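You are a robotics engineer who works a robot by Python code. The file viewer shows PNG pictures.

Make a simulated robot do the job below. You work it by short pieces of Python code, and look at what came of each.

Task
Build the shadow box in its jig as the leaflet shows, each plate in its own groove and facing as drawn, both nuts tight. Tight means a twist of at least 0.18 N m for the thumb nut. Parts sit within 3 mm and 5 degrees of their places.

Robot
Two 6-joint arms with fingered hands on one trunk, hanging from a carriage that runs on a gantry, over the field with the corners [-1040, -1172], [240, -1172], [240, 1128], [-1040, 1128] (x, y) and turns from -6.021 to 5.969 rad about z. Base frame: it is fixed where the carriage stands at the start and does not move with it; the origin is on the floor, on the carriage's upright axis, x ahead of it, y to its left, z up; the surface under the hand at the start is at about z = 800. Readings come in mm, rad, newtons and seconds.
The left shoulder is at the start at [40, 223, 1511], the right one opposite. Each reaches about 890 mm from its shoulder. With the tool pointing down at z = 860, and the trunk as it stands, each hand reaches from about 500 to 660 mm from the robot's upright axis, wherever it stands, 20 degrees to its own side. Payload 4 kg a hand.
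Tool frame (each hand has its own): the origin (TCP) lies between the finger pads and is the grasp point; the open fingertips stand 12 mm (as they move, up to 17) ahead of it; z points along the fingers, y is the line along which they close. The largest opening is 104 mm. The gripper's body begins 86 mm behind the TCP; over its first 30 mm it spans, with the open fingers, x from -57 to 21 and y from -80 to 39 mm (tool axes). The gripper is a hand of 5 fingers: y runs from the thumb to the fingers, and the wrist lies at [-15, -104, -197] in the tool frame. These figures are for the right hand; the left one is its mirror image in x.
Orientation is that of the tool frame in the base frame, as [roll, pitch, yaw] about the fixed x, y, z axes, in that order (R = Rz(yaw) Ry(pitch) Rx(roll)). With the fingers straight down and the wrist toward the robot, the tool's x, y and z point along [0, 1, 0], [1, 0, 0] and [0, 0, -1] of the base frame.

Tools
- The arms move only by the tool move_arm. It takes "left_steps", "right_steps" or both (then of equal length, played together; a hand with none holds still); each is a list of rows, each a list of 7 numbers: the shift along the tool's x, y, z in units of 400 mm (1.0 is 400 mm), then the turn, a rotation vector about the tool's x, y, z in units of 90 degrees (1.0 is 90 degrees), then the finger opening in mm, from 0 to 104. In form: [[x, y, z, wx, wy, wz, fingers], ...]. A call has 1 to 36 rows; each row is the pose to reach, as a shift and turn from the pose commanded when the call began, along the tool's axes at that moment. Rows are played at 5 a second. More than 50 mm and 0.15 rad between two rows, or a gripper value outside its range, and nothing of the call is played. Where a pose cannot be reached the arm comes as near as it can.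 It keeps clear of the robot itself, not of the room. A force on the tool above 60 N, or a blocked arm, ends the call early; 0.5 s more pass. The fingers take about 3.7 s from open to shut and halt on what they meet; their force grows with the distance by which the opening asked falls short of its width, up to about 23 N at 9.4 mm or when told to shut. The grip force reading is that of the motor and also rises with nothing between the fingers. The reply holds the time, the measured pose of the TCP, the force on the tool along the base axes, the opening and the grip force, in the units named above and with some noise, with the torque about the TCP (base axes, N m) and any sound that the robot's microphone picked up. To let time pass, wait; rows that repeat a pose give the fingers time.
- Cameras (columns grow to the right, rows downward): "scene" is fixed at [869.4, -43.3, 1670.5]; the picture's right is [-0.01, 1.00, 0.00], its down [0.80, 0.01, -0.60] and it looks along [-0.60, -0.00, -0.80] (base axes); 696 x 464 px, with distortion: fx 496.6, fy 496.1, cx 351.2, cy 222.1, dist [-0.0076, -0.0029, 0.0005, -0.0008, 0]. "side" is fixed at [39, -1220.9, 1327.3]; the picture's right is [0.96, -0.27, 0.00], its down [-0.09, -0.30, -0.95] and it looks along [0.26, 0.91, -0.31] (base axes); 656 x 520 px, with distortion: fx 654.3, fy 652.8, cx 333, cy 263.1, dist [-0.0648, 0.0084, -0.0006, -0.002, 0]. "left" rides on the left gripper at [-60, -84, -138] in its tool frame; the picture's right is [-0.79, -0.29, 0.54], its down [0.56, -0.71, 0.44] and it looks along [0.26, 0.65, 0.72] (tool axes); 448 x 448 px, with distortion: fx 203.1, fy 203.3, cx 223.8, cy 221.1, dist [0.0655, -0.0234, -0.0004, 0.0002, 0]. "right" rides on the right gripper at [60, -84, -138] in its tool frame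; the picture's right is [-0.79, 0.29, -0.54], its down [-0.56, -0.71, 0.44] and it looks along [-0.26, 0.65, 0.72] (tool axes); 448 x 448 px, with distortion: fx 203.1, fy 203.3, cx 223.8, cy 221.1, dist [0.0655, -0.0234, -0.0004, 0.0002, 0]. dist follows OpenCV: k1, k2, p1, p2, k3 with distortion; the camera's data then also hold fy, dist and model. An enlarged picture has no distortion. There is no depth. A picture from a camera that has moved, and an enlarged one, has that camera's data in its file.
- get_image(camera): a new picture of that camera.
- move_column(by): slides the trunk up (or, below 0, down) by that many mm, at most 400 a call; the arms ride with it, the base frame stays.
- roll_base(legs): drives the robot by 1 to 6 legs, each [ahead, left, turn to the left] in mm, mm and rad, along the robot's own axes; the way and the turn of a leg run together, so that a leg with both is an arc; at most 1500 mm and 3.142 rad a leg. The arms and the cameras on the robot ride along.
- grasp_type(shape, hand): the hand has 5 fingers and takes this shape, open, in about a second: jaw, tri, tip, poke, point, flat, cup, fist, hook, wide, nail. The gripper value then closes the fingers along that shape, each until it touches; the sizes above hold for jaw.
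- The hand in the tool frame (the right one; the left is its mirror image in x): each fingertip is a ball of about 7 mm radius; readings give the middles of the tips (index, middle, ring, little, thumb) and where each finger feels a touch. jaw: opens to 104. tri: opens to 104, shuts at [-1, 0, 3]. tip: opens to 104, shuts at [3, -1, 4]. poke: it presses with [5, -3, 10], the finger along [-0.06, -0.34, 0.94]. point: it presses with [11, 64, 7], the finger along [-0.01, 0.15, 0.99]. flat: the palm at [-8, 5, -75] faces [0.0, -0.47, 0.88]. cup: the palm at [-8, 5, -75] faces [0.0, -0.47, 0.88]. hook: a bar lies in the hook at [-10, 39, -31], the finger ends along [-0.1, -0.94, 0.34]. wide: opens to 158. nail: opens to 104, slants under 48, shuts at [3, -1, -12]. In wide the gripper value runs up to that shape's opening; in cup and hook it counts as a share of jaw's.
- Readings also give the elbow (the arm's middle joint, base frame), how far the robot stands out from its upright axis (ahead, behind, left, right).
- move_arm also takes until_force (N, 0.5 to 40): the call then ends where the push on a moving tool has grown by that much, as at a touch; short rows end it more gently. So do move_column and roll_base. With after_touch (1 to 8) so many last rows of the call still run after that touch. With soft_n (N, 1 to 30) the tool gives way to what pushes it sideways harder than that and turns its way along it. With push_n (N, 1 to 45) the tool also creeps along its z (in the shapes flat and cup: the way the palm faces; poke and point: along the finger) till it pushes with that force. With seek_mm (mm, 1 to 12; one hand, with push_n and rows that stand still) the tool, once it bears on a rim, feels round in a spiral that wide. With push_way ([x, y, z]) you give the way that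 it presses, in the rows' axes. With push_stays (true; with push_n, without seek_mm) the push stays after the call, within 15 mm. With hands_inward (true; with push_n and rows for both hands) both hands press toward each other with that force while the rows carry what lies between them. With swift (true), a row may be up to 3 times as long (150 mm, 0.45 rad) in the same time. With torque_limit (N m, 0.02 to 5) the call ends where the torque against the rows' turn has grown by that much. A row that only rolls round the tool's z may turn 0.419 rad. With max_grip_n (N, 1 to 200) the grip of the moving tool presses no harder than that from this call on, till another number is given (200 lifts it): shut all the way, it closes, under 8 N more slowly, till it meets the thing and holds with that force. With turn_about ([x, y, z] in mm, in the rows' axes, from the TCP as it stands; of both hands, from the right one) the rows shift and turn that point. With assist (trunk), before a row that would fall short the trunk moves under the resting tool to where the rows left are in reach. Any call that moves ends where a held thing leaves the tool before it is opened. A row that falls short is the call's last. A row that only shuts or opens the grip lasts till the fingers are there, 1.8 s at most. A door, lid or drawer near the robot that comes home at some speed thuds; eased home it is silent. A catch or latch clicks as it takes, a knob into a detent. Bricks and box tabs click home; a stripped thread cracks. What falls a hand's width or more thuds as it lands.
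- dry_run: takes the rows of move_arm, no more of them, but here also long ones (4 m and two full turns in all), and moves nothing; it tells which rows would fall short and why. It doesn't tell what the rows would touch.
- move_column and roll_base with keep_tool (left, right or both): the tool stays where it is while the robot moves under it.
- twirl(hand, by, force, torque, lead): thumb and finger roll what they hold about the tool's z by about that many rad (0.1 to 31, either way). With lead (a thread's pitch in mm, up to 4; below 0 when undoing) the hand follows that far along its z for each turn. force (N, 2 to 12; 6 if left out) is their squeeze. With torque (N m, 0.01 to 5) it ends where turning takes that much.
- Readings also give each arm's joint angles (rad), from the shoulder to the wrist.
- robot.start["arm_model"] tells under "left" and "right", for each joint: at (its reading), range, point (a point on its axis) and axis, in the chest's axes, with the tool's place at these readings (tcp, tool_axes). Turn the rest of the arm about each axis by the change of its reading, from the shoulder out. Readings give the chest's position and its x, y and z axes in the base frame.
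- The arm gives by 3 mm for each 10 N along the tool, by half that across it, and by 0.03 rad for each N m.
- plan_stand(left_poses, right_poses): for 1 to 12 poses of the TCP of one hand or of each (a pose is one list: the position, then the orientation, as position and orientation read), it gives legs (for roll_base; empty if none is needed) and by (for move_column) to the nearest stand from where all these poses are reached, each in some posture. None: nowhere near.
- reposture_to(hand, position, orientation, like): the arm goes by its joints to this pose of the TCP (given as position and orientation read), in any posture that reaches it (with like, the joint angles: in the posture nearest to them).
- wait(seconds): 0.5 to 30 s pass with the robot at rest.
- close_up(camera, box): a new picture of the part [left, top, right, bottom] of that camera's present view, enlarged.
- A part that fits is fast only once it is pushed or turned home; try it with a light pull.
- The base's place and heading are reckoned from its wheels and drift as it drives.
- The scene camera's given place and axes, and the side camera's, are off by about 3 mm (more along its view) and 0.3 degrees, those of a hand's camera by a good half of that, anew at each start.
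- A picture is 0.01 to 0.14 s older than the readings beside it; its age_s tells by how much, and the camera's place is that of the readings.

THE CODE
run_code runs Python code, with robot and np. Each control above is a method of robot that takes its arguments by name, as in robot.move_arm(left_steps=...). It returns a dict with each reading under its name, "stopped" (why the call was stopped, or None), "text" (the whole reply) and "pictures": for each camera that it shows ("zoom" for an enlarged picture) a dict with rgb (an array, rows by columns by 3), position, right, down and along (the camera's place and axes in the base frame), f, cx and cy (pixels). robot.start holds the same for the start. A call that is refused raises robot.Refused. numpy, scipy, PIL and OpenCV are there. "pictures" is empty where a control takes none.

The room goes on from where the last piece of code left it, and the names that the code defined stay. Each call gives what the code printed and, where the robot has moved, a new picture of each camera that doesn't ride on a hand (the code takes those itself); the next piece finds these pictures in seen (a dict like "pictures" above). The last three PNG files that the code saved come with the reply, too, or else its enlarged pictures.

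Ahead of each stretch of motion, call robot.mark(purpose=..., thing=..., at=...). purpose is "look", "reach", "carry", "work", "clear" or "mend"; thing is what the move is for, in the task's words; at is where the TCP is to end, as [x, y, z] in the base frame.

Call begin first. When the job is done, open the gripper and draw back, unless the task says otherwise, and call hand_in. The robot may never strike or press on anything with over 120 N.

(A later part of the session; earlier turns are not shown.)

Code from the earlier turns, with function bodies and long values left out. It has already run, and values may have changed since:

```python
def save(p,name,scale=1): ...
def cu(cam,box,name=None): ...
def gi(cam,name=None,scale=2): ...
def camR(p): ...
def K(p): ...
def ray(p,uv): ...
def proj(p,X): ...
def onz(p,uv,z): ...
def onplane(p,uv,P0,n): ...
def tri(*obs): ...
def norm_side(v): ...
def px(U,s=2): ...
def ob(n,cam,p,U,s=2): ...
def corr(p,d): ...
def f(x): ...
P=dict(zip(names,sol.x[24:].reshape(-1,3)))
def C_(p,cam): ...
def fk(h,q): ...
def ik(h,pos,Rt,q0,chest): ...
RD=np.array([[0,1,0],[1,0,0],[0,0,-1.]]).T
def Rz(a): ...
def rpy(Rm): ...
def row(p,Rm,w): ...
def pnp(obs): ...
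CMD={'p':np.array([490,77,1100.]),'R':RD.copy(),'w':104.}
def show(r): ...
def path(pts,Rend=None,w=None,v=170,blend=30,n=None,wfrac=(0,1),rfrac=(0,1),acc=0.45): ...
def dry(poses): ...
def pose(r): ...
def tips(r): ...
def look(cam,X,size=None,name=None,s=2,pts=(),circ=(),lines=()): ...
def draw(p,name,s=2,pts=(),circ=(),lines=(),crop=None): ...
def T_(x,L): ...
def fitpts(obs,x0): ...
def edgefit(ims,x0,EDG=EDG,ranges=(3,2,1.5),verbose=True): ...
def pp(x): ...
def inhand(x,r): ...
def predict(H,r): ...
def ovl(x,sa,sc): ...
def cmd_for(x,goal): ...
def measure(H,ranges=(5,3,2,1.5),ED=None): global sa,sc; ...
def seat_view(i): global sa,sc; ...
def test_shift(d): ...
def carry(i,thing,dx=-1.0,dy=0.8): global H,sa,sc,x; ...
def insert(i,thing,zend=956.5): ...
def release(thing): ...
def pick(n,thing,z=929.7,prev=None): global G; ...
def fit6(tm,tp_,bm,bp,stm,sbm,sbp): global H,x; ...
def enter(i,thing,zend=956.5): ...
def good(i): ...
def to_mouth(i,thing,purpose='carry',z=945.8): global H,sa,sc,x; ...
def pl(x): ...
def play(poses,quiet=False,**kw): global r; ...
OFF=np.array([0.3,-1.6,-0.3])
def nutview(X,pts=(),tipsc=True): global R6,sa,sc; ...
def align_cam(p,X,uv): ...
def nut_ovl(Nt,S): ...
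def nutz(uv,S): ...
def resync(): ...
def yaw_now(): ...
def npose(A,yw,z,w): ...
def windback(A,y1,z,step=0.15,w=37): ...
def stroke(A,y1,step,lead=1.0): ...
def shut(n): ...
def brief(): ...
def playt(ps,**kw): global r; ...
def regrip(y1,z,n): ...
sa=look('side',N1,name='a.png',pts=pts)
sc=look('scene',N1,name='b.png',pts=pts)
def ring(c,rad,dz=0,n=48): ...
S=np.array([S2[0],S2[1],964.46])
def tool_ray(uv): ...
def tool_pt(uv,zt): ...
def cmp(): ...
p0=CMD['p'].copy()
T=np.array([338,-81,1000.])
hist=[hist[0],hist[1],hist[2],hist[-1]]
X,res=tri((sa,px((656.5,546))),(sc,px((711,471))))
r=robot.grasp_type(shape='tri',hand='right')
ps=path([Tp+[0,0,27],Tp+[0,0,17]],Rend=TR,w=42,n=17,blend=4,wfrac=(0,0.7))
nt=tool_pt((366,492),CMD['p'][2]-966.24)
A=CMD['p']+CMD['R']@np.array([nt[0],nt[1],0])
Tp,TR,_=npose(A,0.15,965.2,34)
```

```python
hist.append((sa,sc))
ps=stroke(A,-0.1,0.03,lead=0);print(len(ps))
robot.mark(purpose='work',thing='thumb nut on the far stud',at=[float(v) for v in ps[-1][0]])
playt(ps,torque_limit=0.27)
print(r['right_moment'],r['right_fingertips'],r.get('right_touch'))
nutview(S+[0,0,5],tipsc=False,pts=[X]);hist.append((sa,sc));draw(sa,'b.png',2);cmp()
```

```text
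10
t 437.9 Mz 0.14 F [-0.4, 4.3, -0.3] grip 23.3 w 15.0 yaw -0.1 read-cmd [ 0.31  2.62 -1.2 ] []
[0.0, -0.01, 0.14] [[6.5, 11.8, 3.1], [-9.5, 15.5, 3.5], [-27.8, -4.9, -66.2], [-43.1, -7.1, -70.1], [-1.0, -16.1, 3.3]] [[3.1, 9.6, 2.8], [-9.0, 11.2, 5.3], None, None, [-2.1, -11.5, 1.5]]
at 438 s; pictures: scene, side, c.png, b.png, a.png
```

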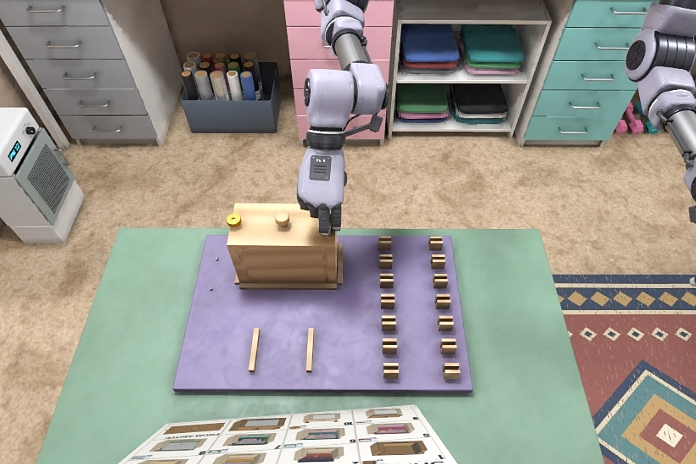

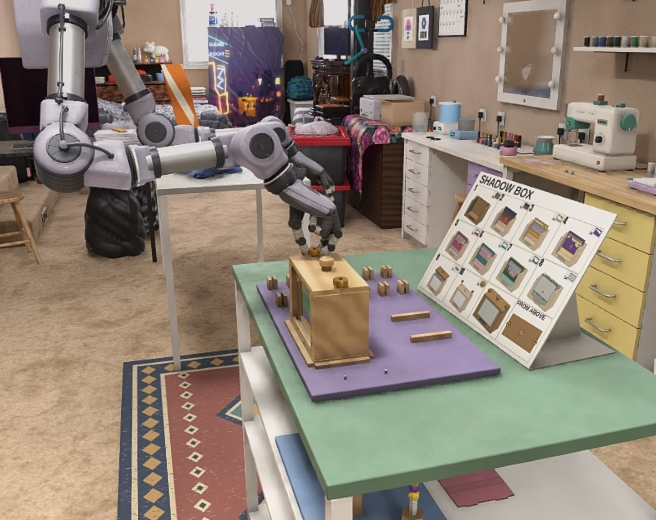

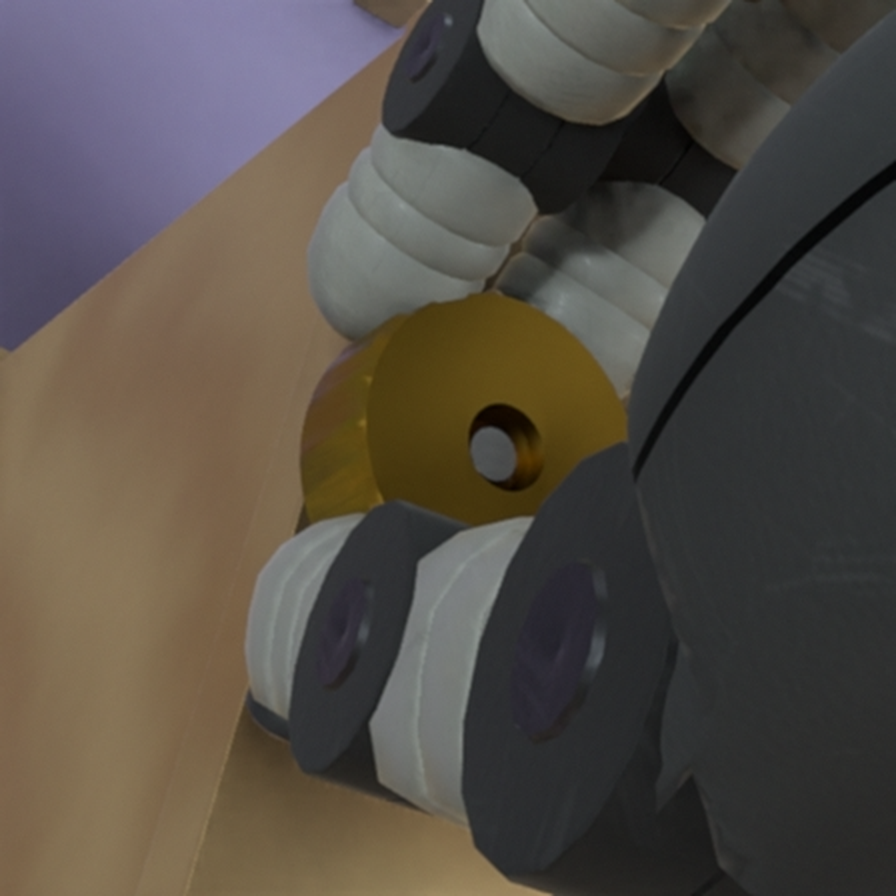

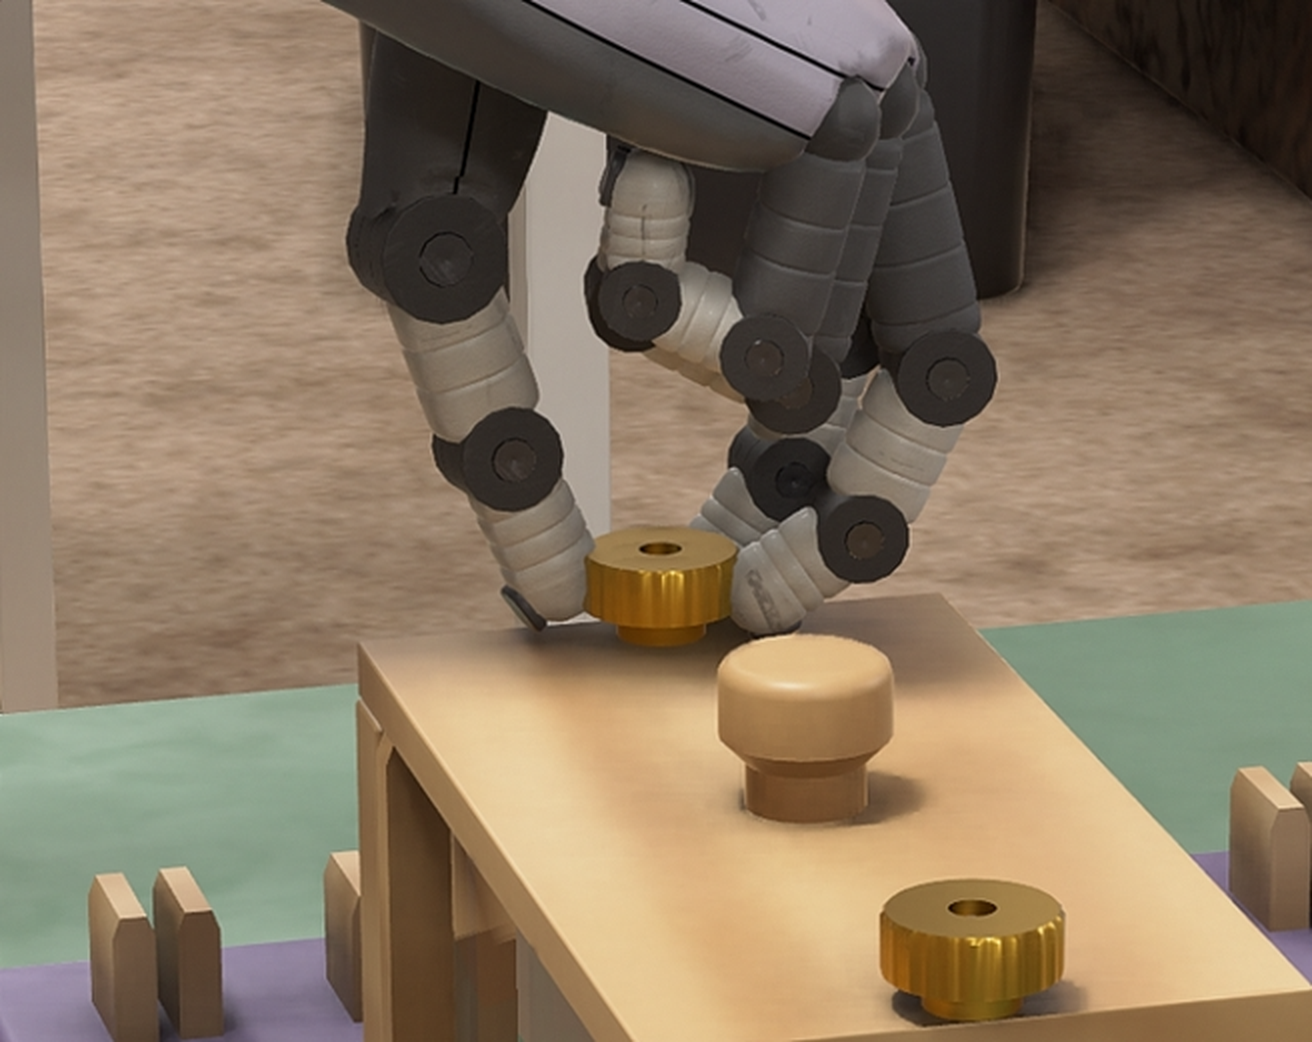

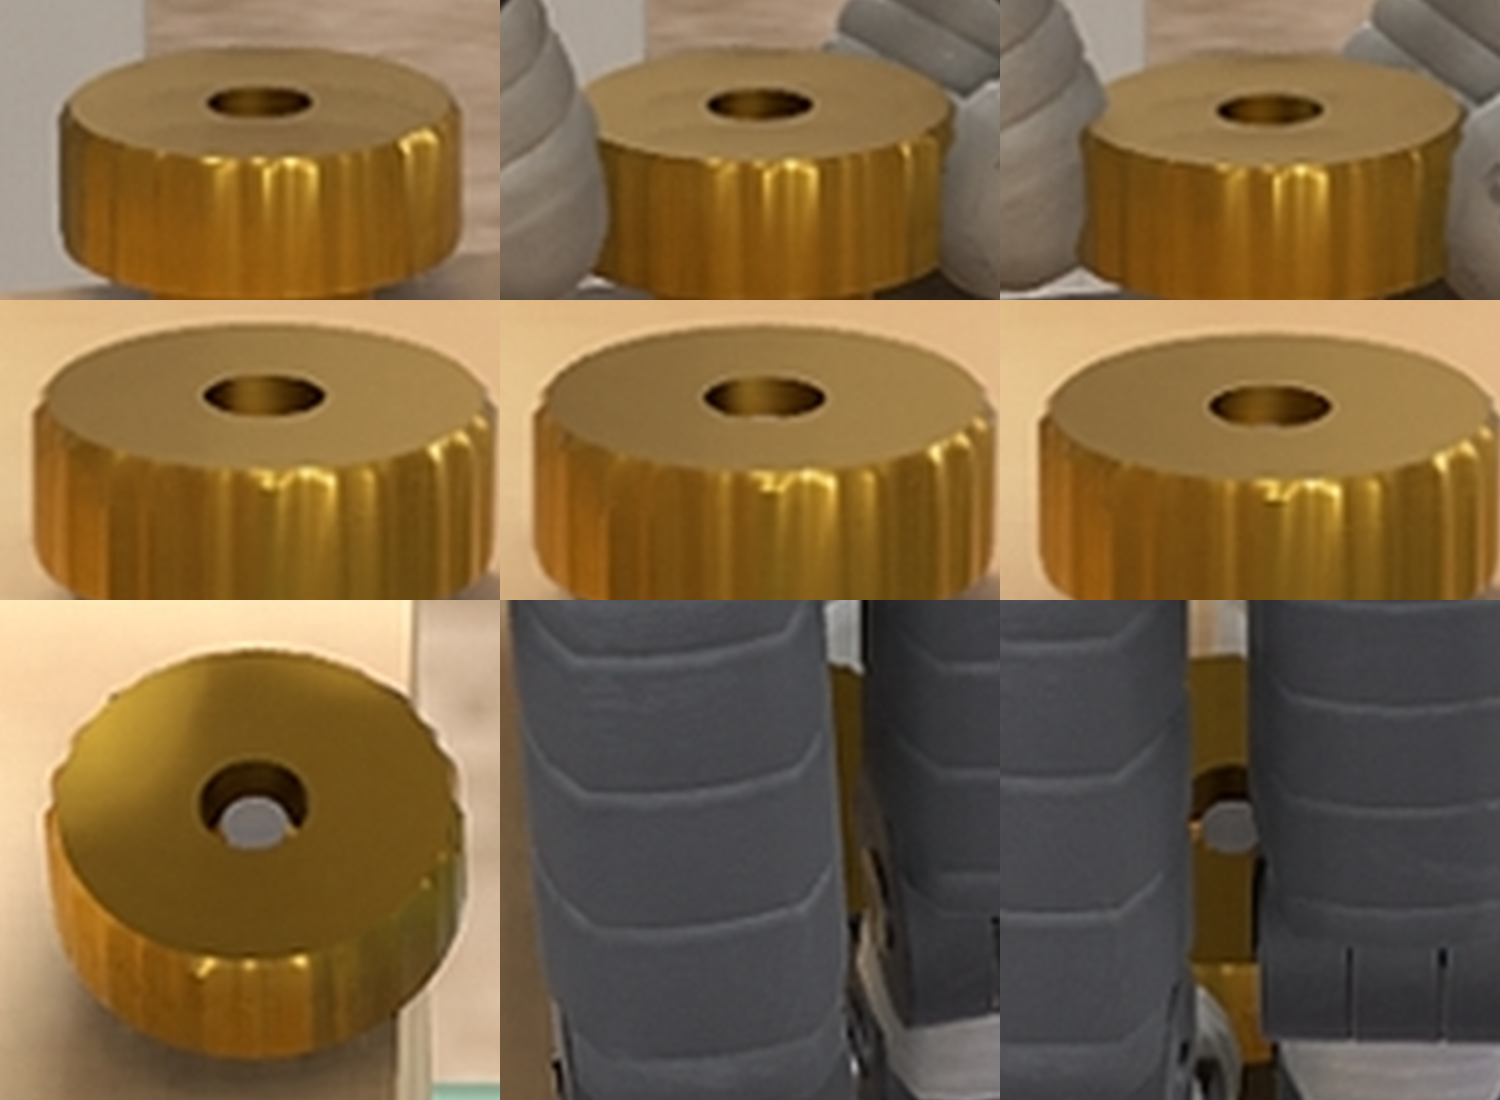

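```python
T=np.array([190,-190,1055.])
robot.mark(purpose='clear',thing='thumb nut on the far stud',at=[float(v) for v in T])
play([(CMD['p'].copy(),CMD['R'],38)],quiet=True);brief()
p0=CMD['p'].copy()
ps=path([p0+[0,0,65],T],Rend=RD,w=104,v=120,blend=35,wfrac=(0.15,1));print(len(ps))
t=robot.dry_run(right_steps=[row(*p) for p in ps])['text'];print(t)
if t.startswith('every') and not r['stopped'] and r['right_width']>32:
    play(ps,quiet=True);brief()
s1=look('side',np.array([325,-200,885.]),size=1.7,name='a.png')
s3=look('scene',np.array([340,-168,900.]),size=1.5,name='b.png')
H=gi('right');draw(H,'c.png',2)
```

```text
t 440.2 Mz -0.01 F [0.1, -0.3, 0.9] grip 0.1 w 38.9 yaw -0.1 read-cmd [ 0.61  2.52 -1.  ] []
12
right hand would fall short: row 6, 7, 8, 9, 10, 11, 12 (row 6: the arm can't take that pose from this posture; short by 15.0 mm and 0.0 rad; the last pose is in reach with the trunk moved by 150.0 mm; with assist the robot looks for a place from which the rows are in reach)
right fingertips at the last pose, as now bent (base frame): [[215.0, -180.0, 1051.0], [217.0, -198.0, 1051.0], [184.0, -214.0, 1111.0], [181.0, -230.0, 1117.0], [163.0, -188.0, 1052.0]]
at 440 s; pictures: scene, side, a.png, b.png, c.png
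```

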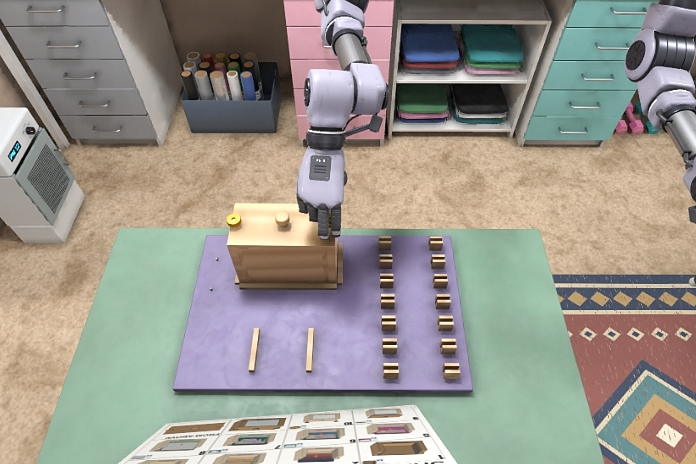

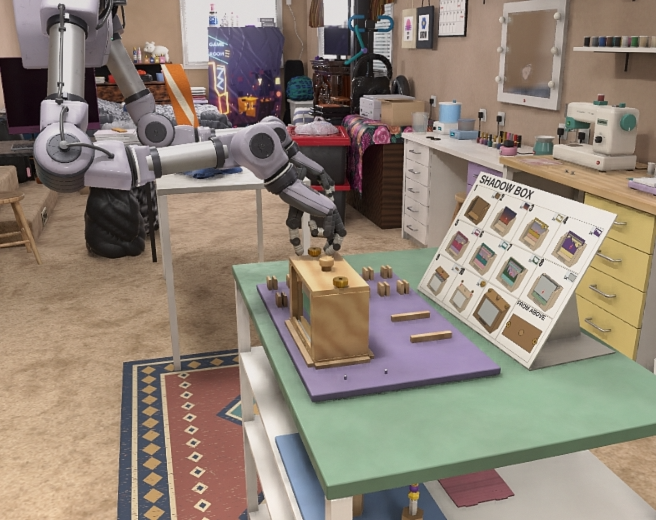

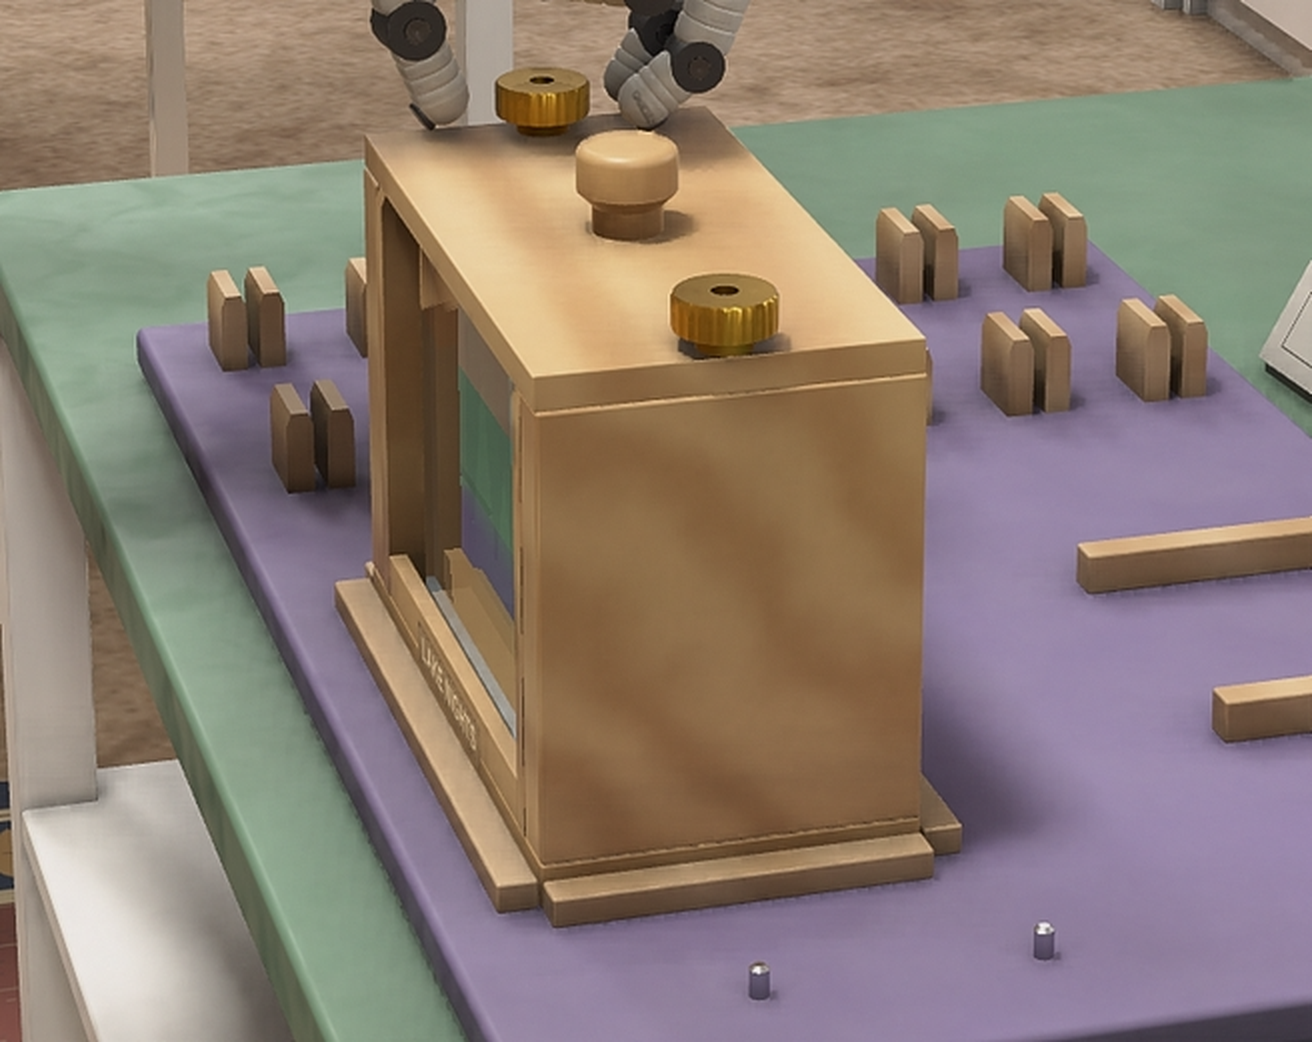

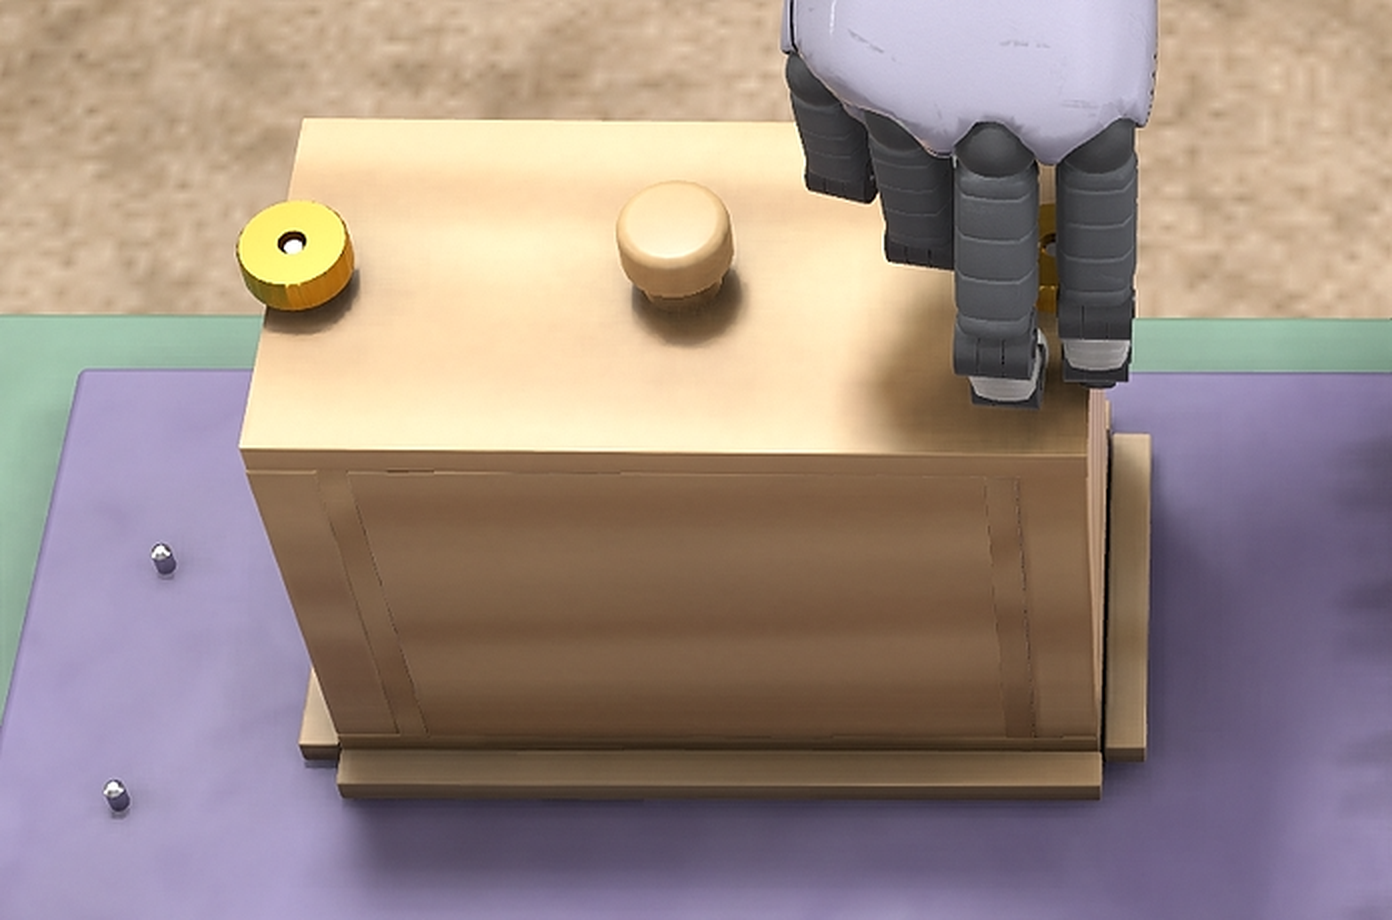

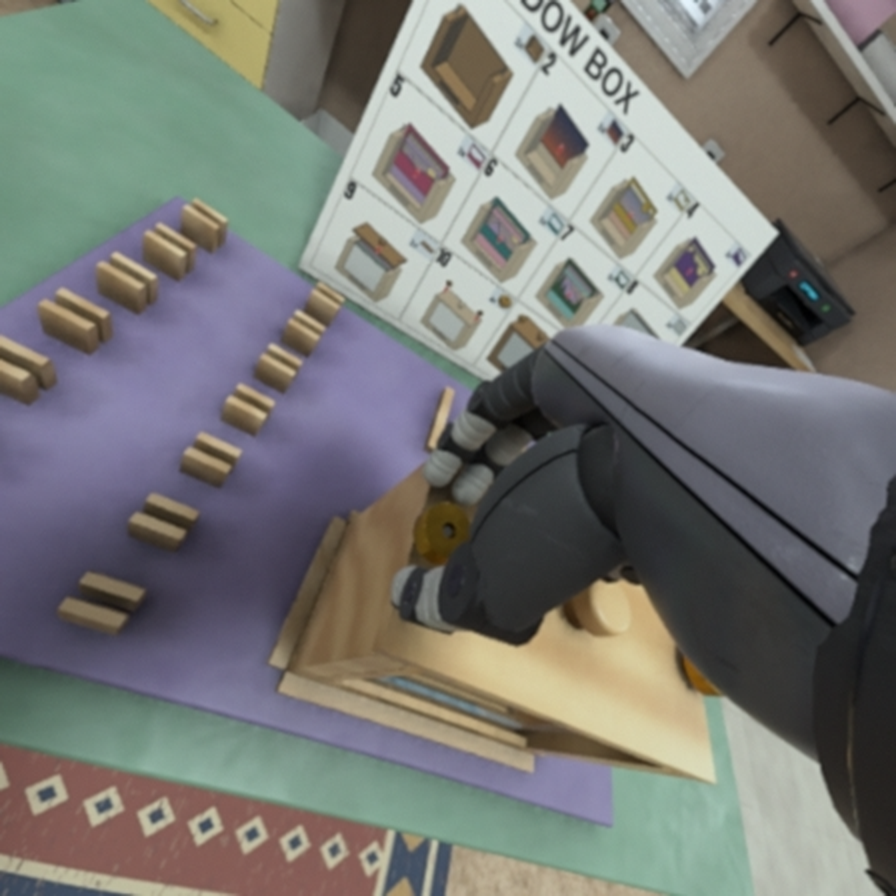

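```python
p0=CMD['p'].copy()
robot.mark(purpose='clear',thing='shadow box',at=[float(v) for v in p0+[-230,0,55]])
ps=path([p0+[0,0,55]],Rend=RD,w=80,v=60,wfrac=(0.0,0.8));print(len(ps))
t=robot.dry_run(right_steps=[row(*p) for p in ps])['text'];print(t)
if t.startswith('every'):
    play(ps,quiet=True);brief()
    if not r['stopped']:
        r=robot.roll_base(legs=[[-230,0,0]]);print(r['stopped'],r['right_position'],r['right_width'],r['text'].split('\n')[-2:]);resync()
sa=look('side',S+[0,0,5]);sc=look('scene',S+[0,0,5]);hist=[hist[-3],hist[-1],(sa,sc)];cmp()
s3=look('scene',np.array([340,-168,900.]),size=1.5,name='b.png')
H=gi('right');u=proj(H,np.array([285,-168,885.]));print(u)
Hz=cu('right',[u[0]-65,u[1]-65,u[0]+65,u[1]+65]);draw(Hz,'c.png',2)
```

```text
7
every row is in reach
right fingertips at the last pose, as now bent (base frame): [[350.0, -70.0, 1016.0], [352.0, -88.0, 1016.0], [318.0, -104.0, 1076.0], [315.0, -120.0, 1082.0], [298.0, -78.0, 1017.0]]
t 442.1 Mz 0.001 F [-0.5, -0.6, 0.0] grip 0.0 w 79.0 yaw 0.0 read-cmd [-0.49  1.52  0.2 ] []
None [99.9, -77.4, 1019.8] 79.0 ['chest position: [-330.8, 347.3, 1440.4]', 'chest axes: [[1.0, 0.0007, 0.0002], [-0.0007, 1.0, 0.0], [-0.0002, 0.0, 1.0]]']
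[247.88 227.53]
at 444 s; pictures: scene, side, a.png, b.png, c.png
```

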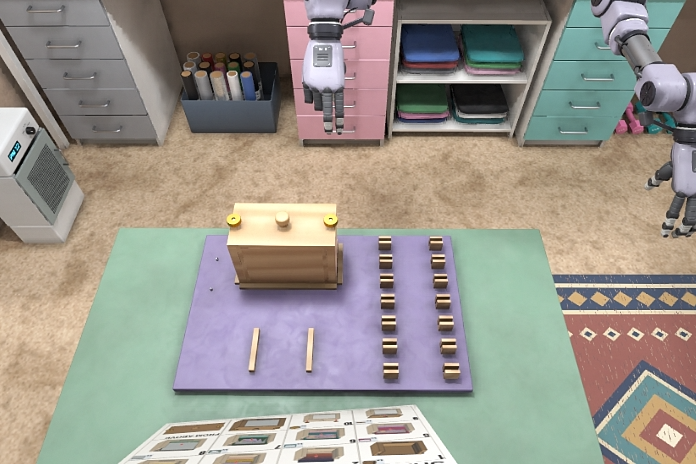

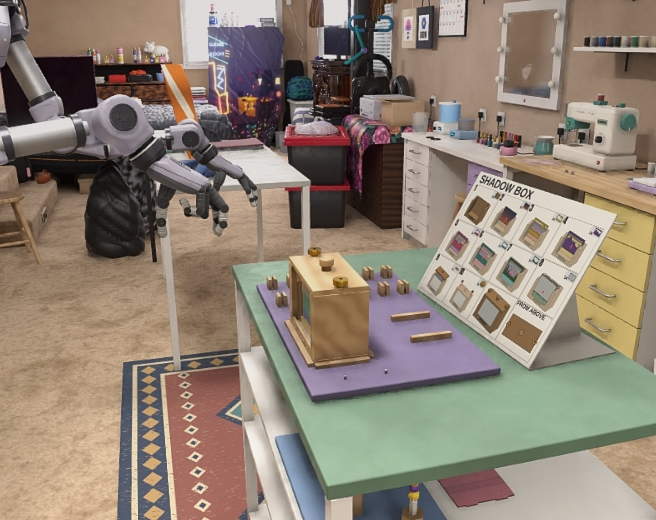

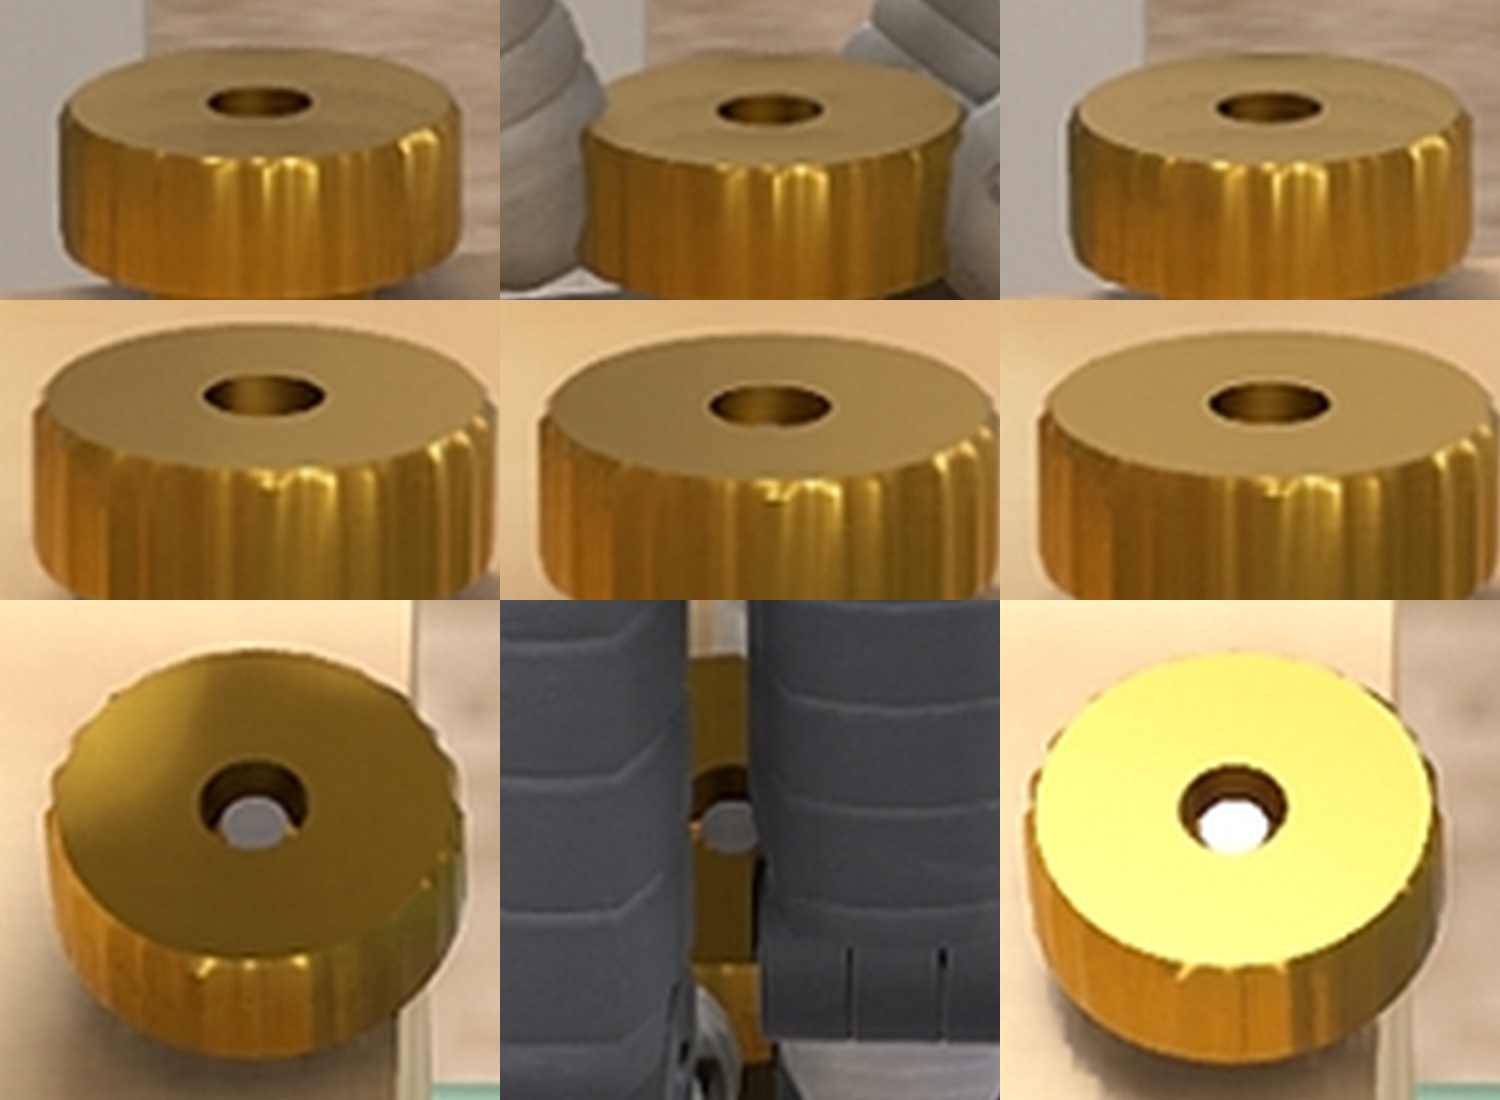

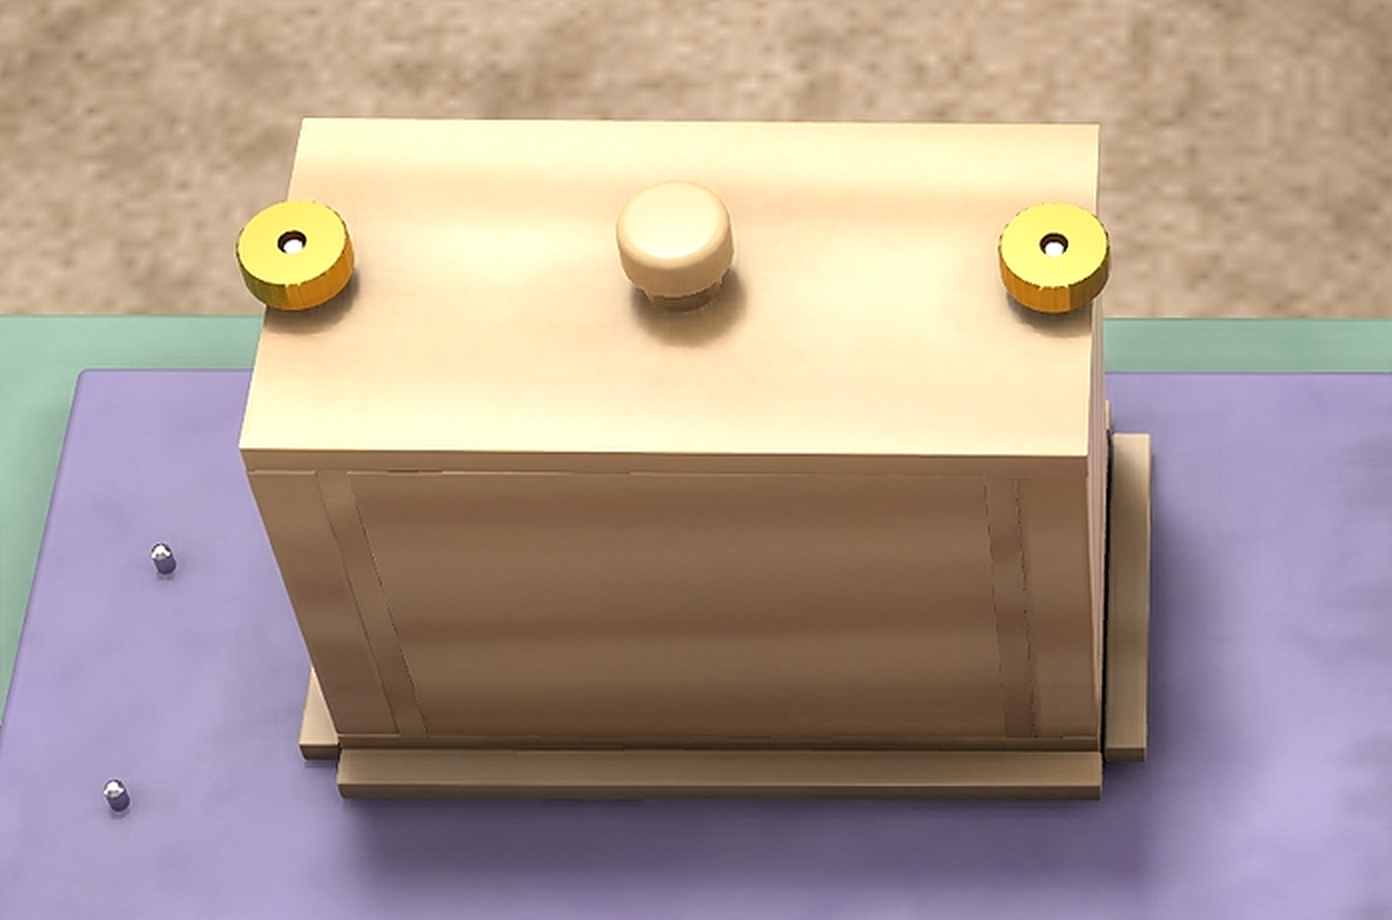

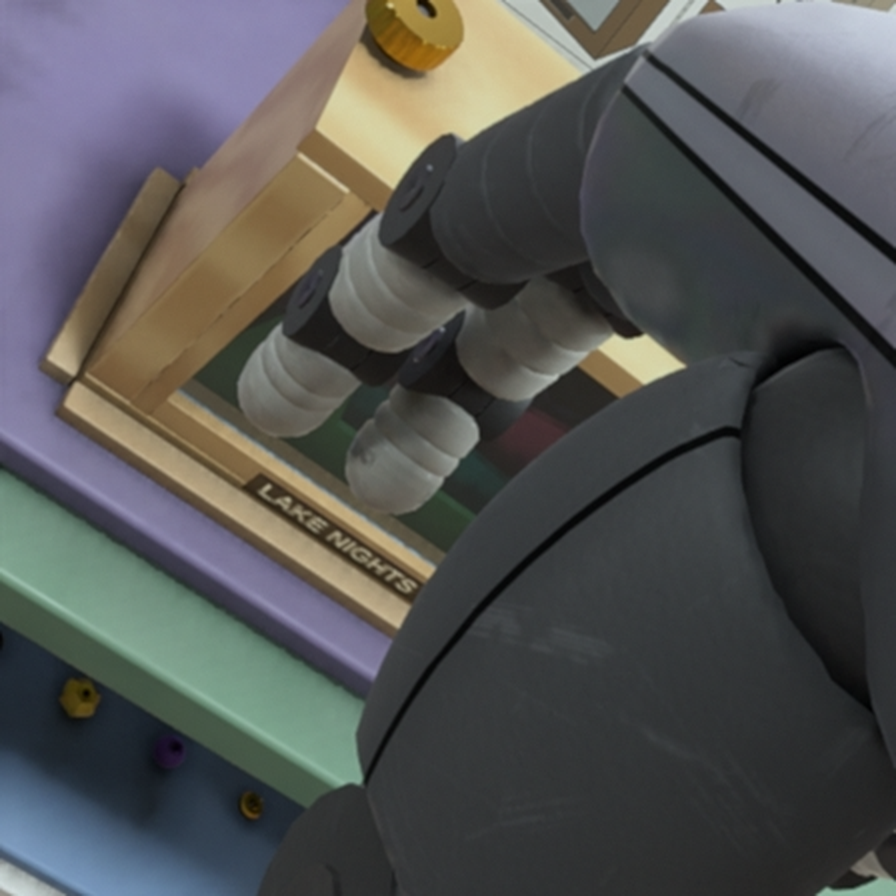

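```python
XB,res=tri((sa,px((660.5,548.5))),(s3,px((1053,244))));print('far nut',XB,res,XB-P['stud+'])
XA,res=tri((sa,px((972.5,907.5))),(s3,px((292,242))));print('near nut',XA,res,XA-P['stud-'])
draw(sa,'a.png',2,pts=[XA,XB])
```

```text
far nut [325.33 -81.84 966.38] [0.15 0.15] [-0.09 -0.91  1.92]
near nut [ 325.35 -255.64  966.24] [0.22 0.22] [-0.01 -0.72  1.78]
at 444 s; pictures: a.png
```

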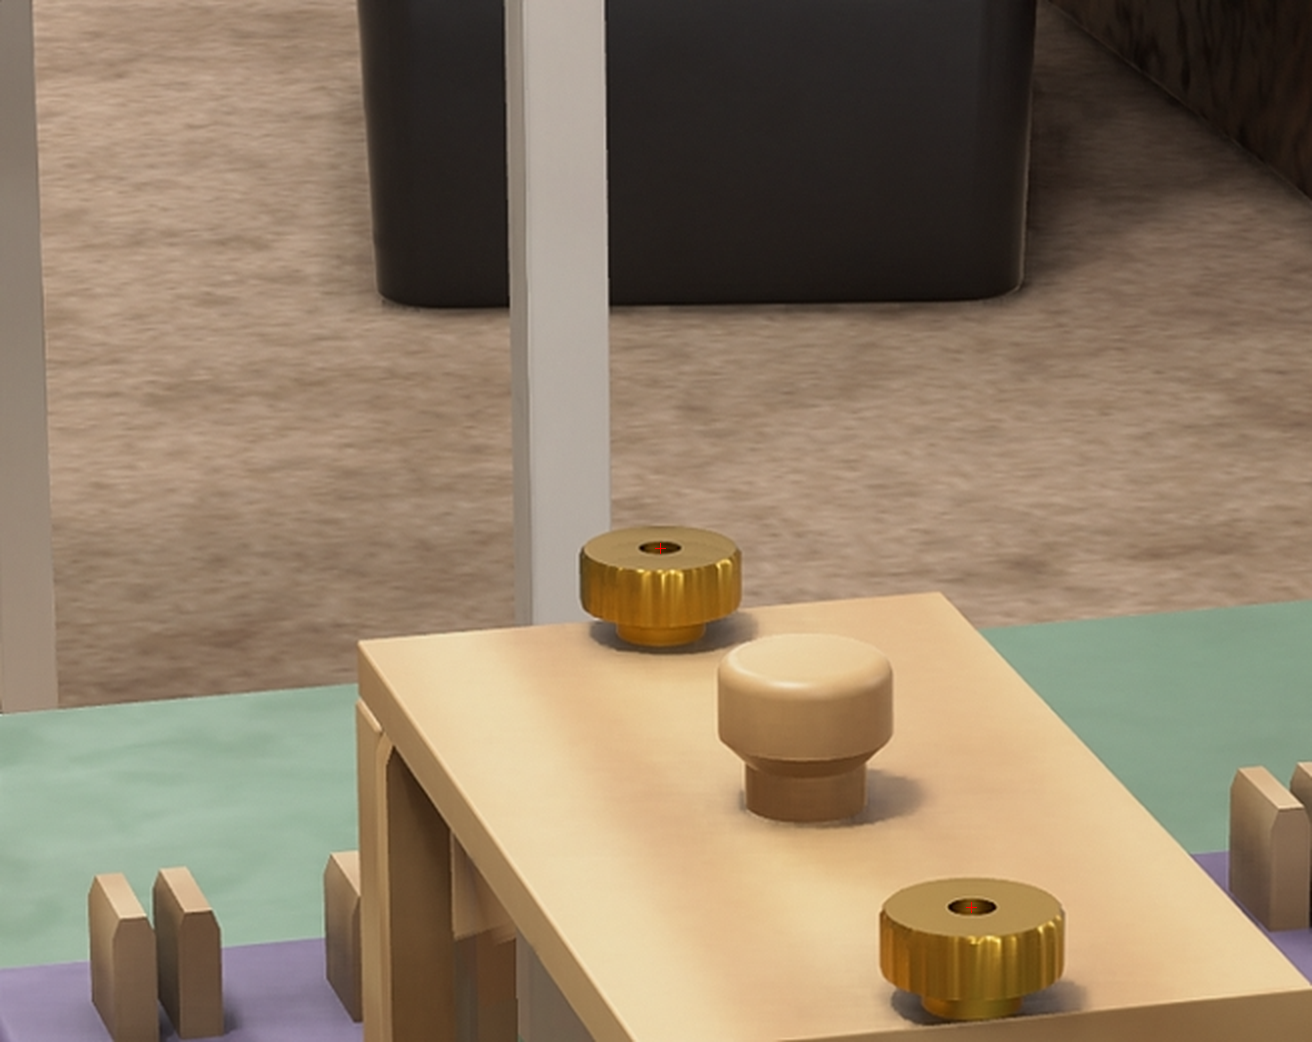

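Request:
hand_in()

```text
Handed in.
```

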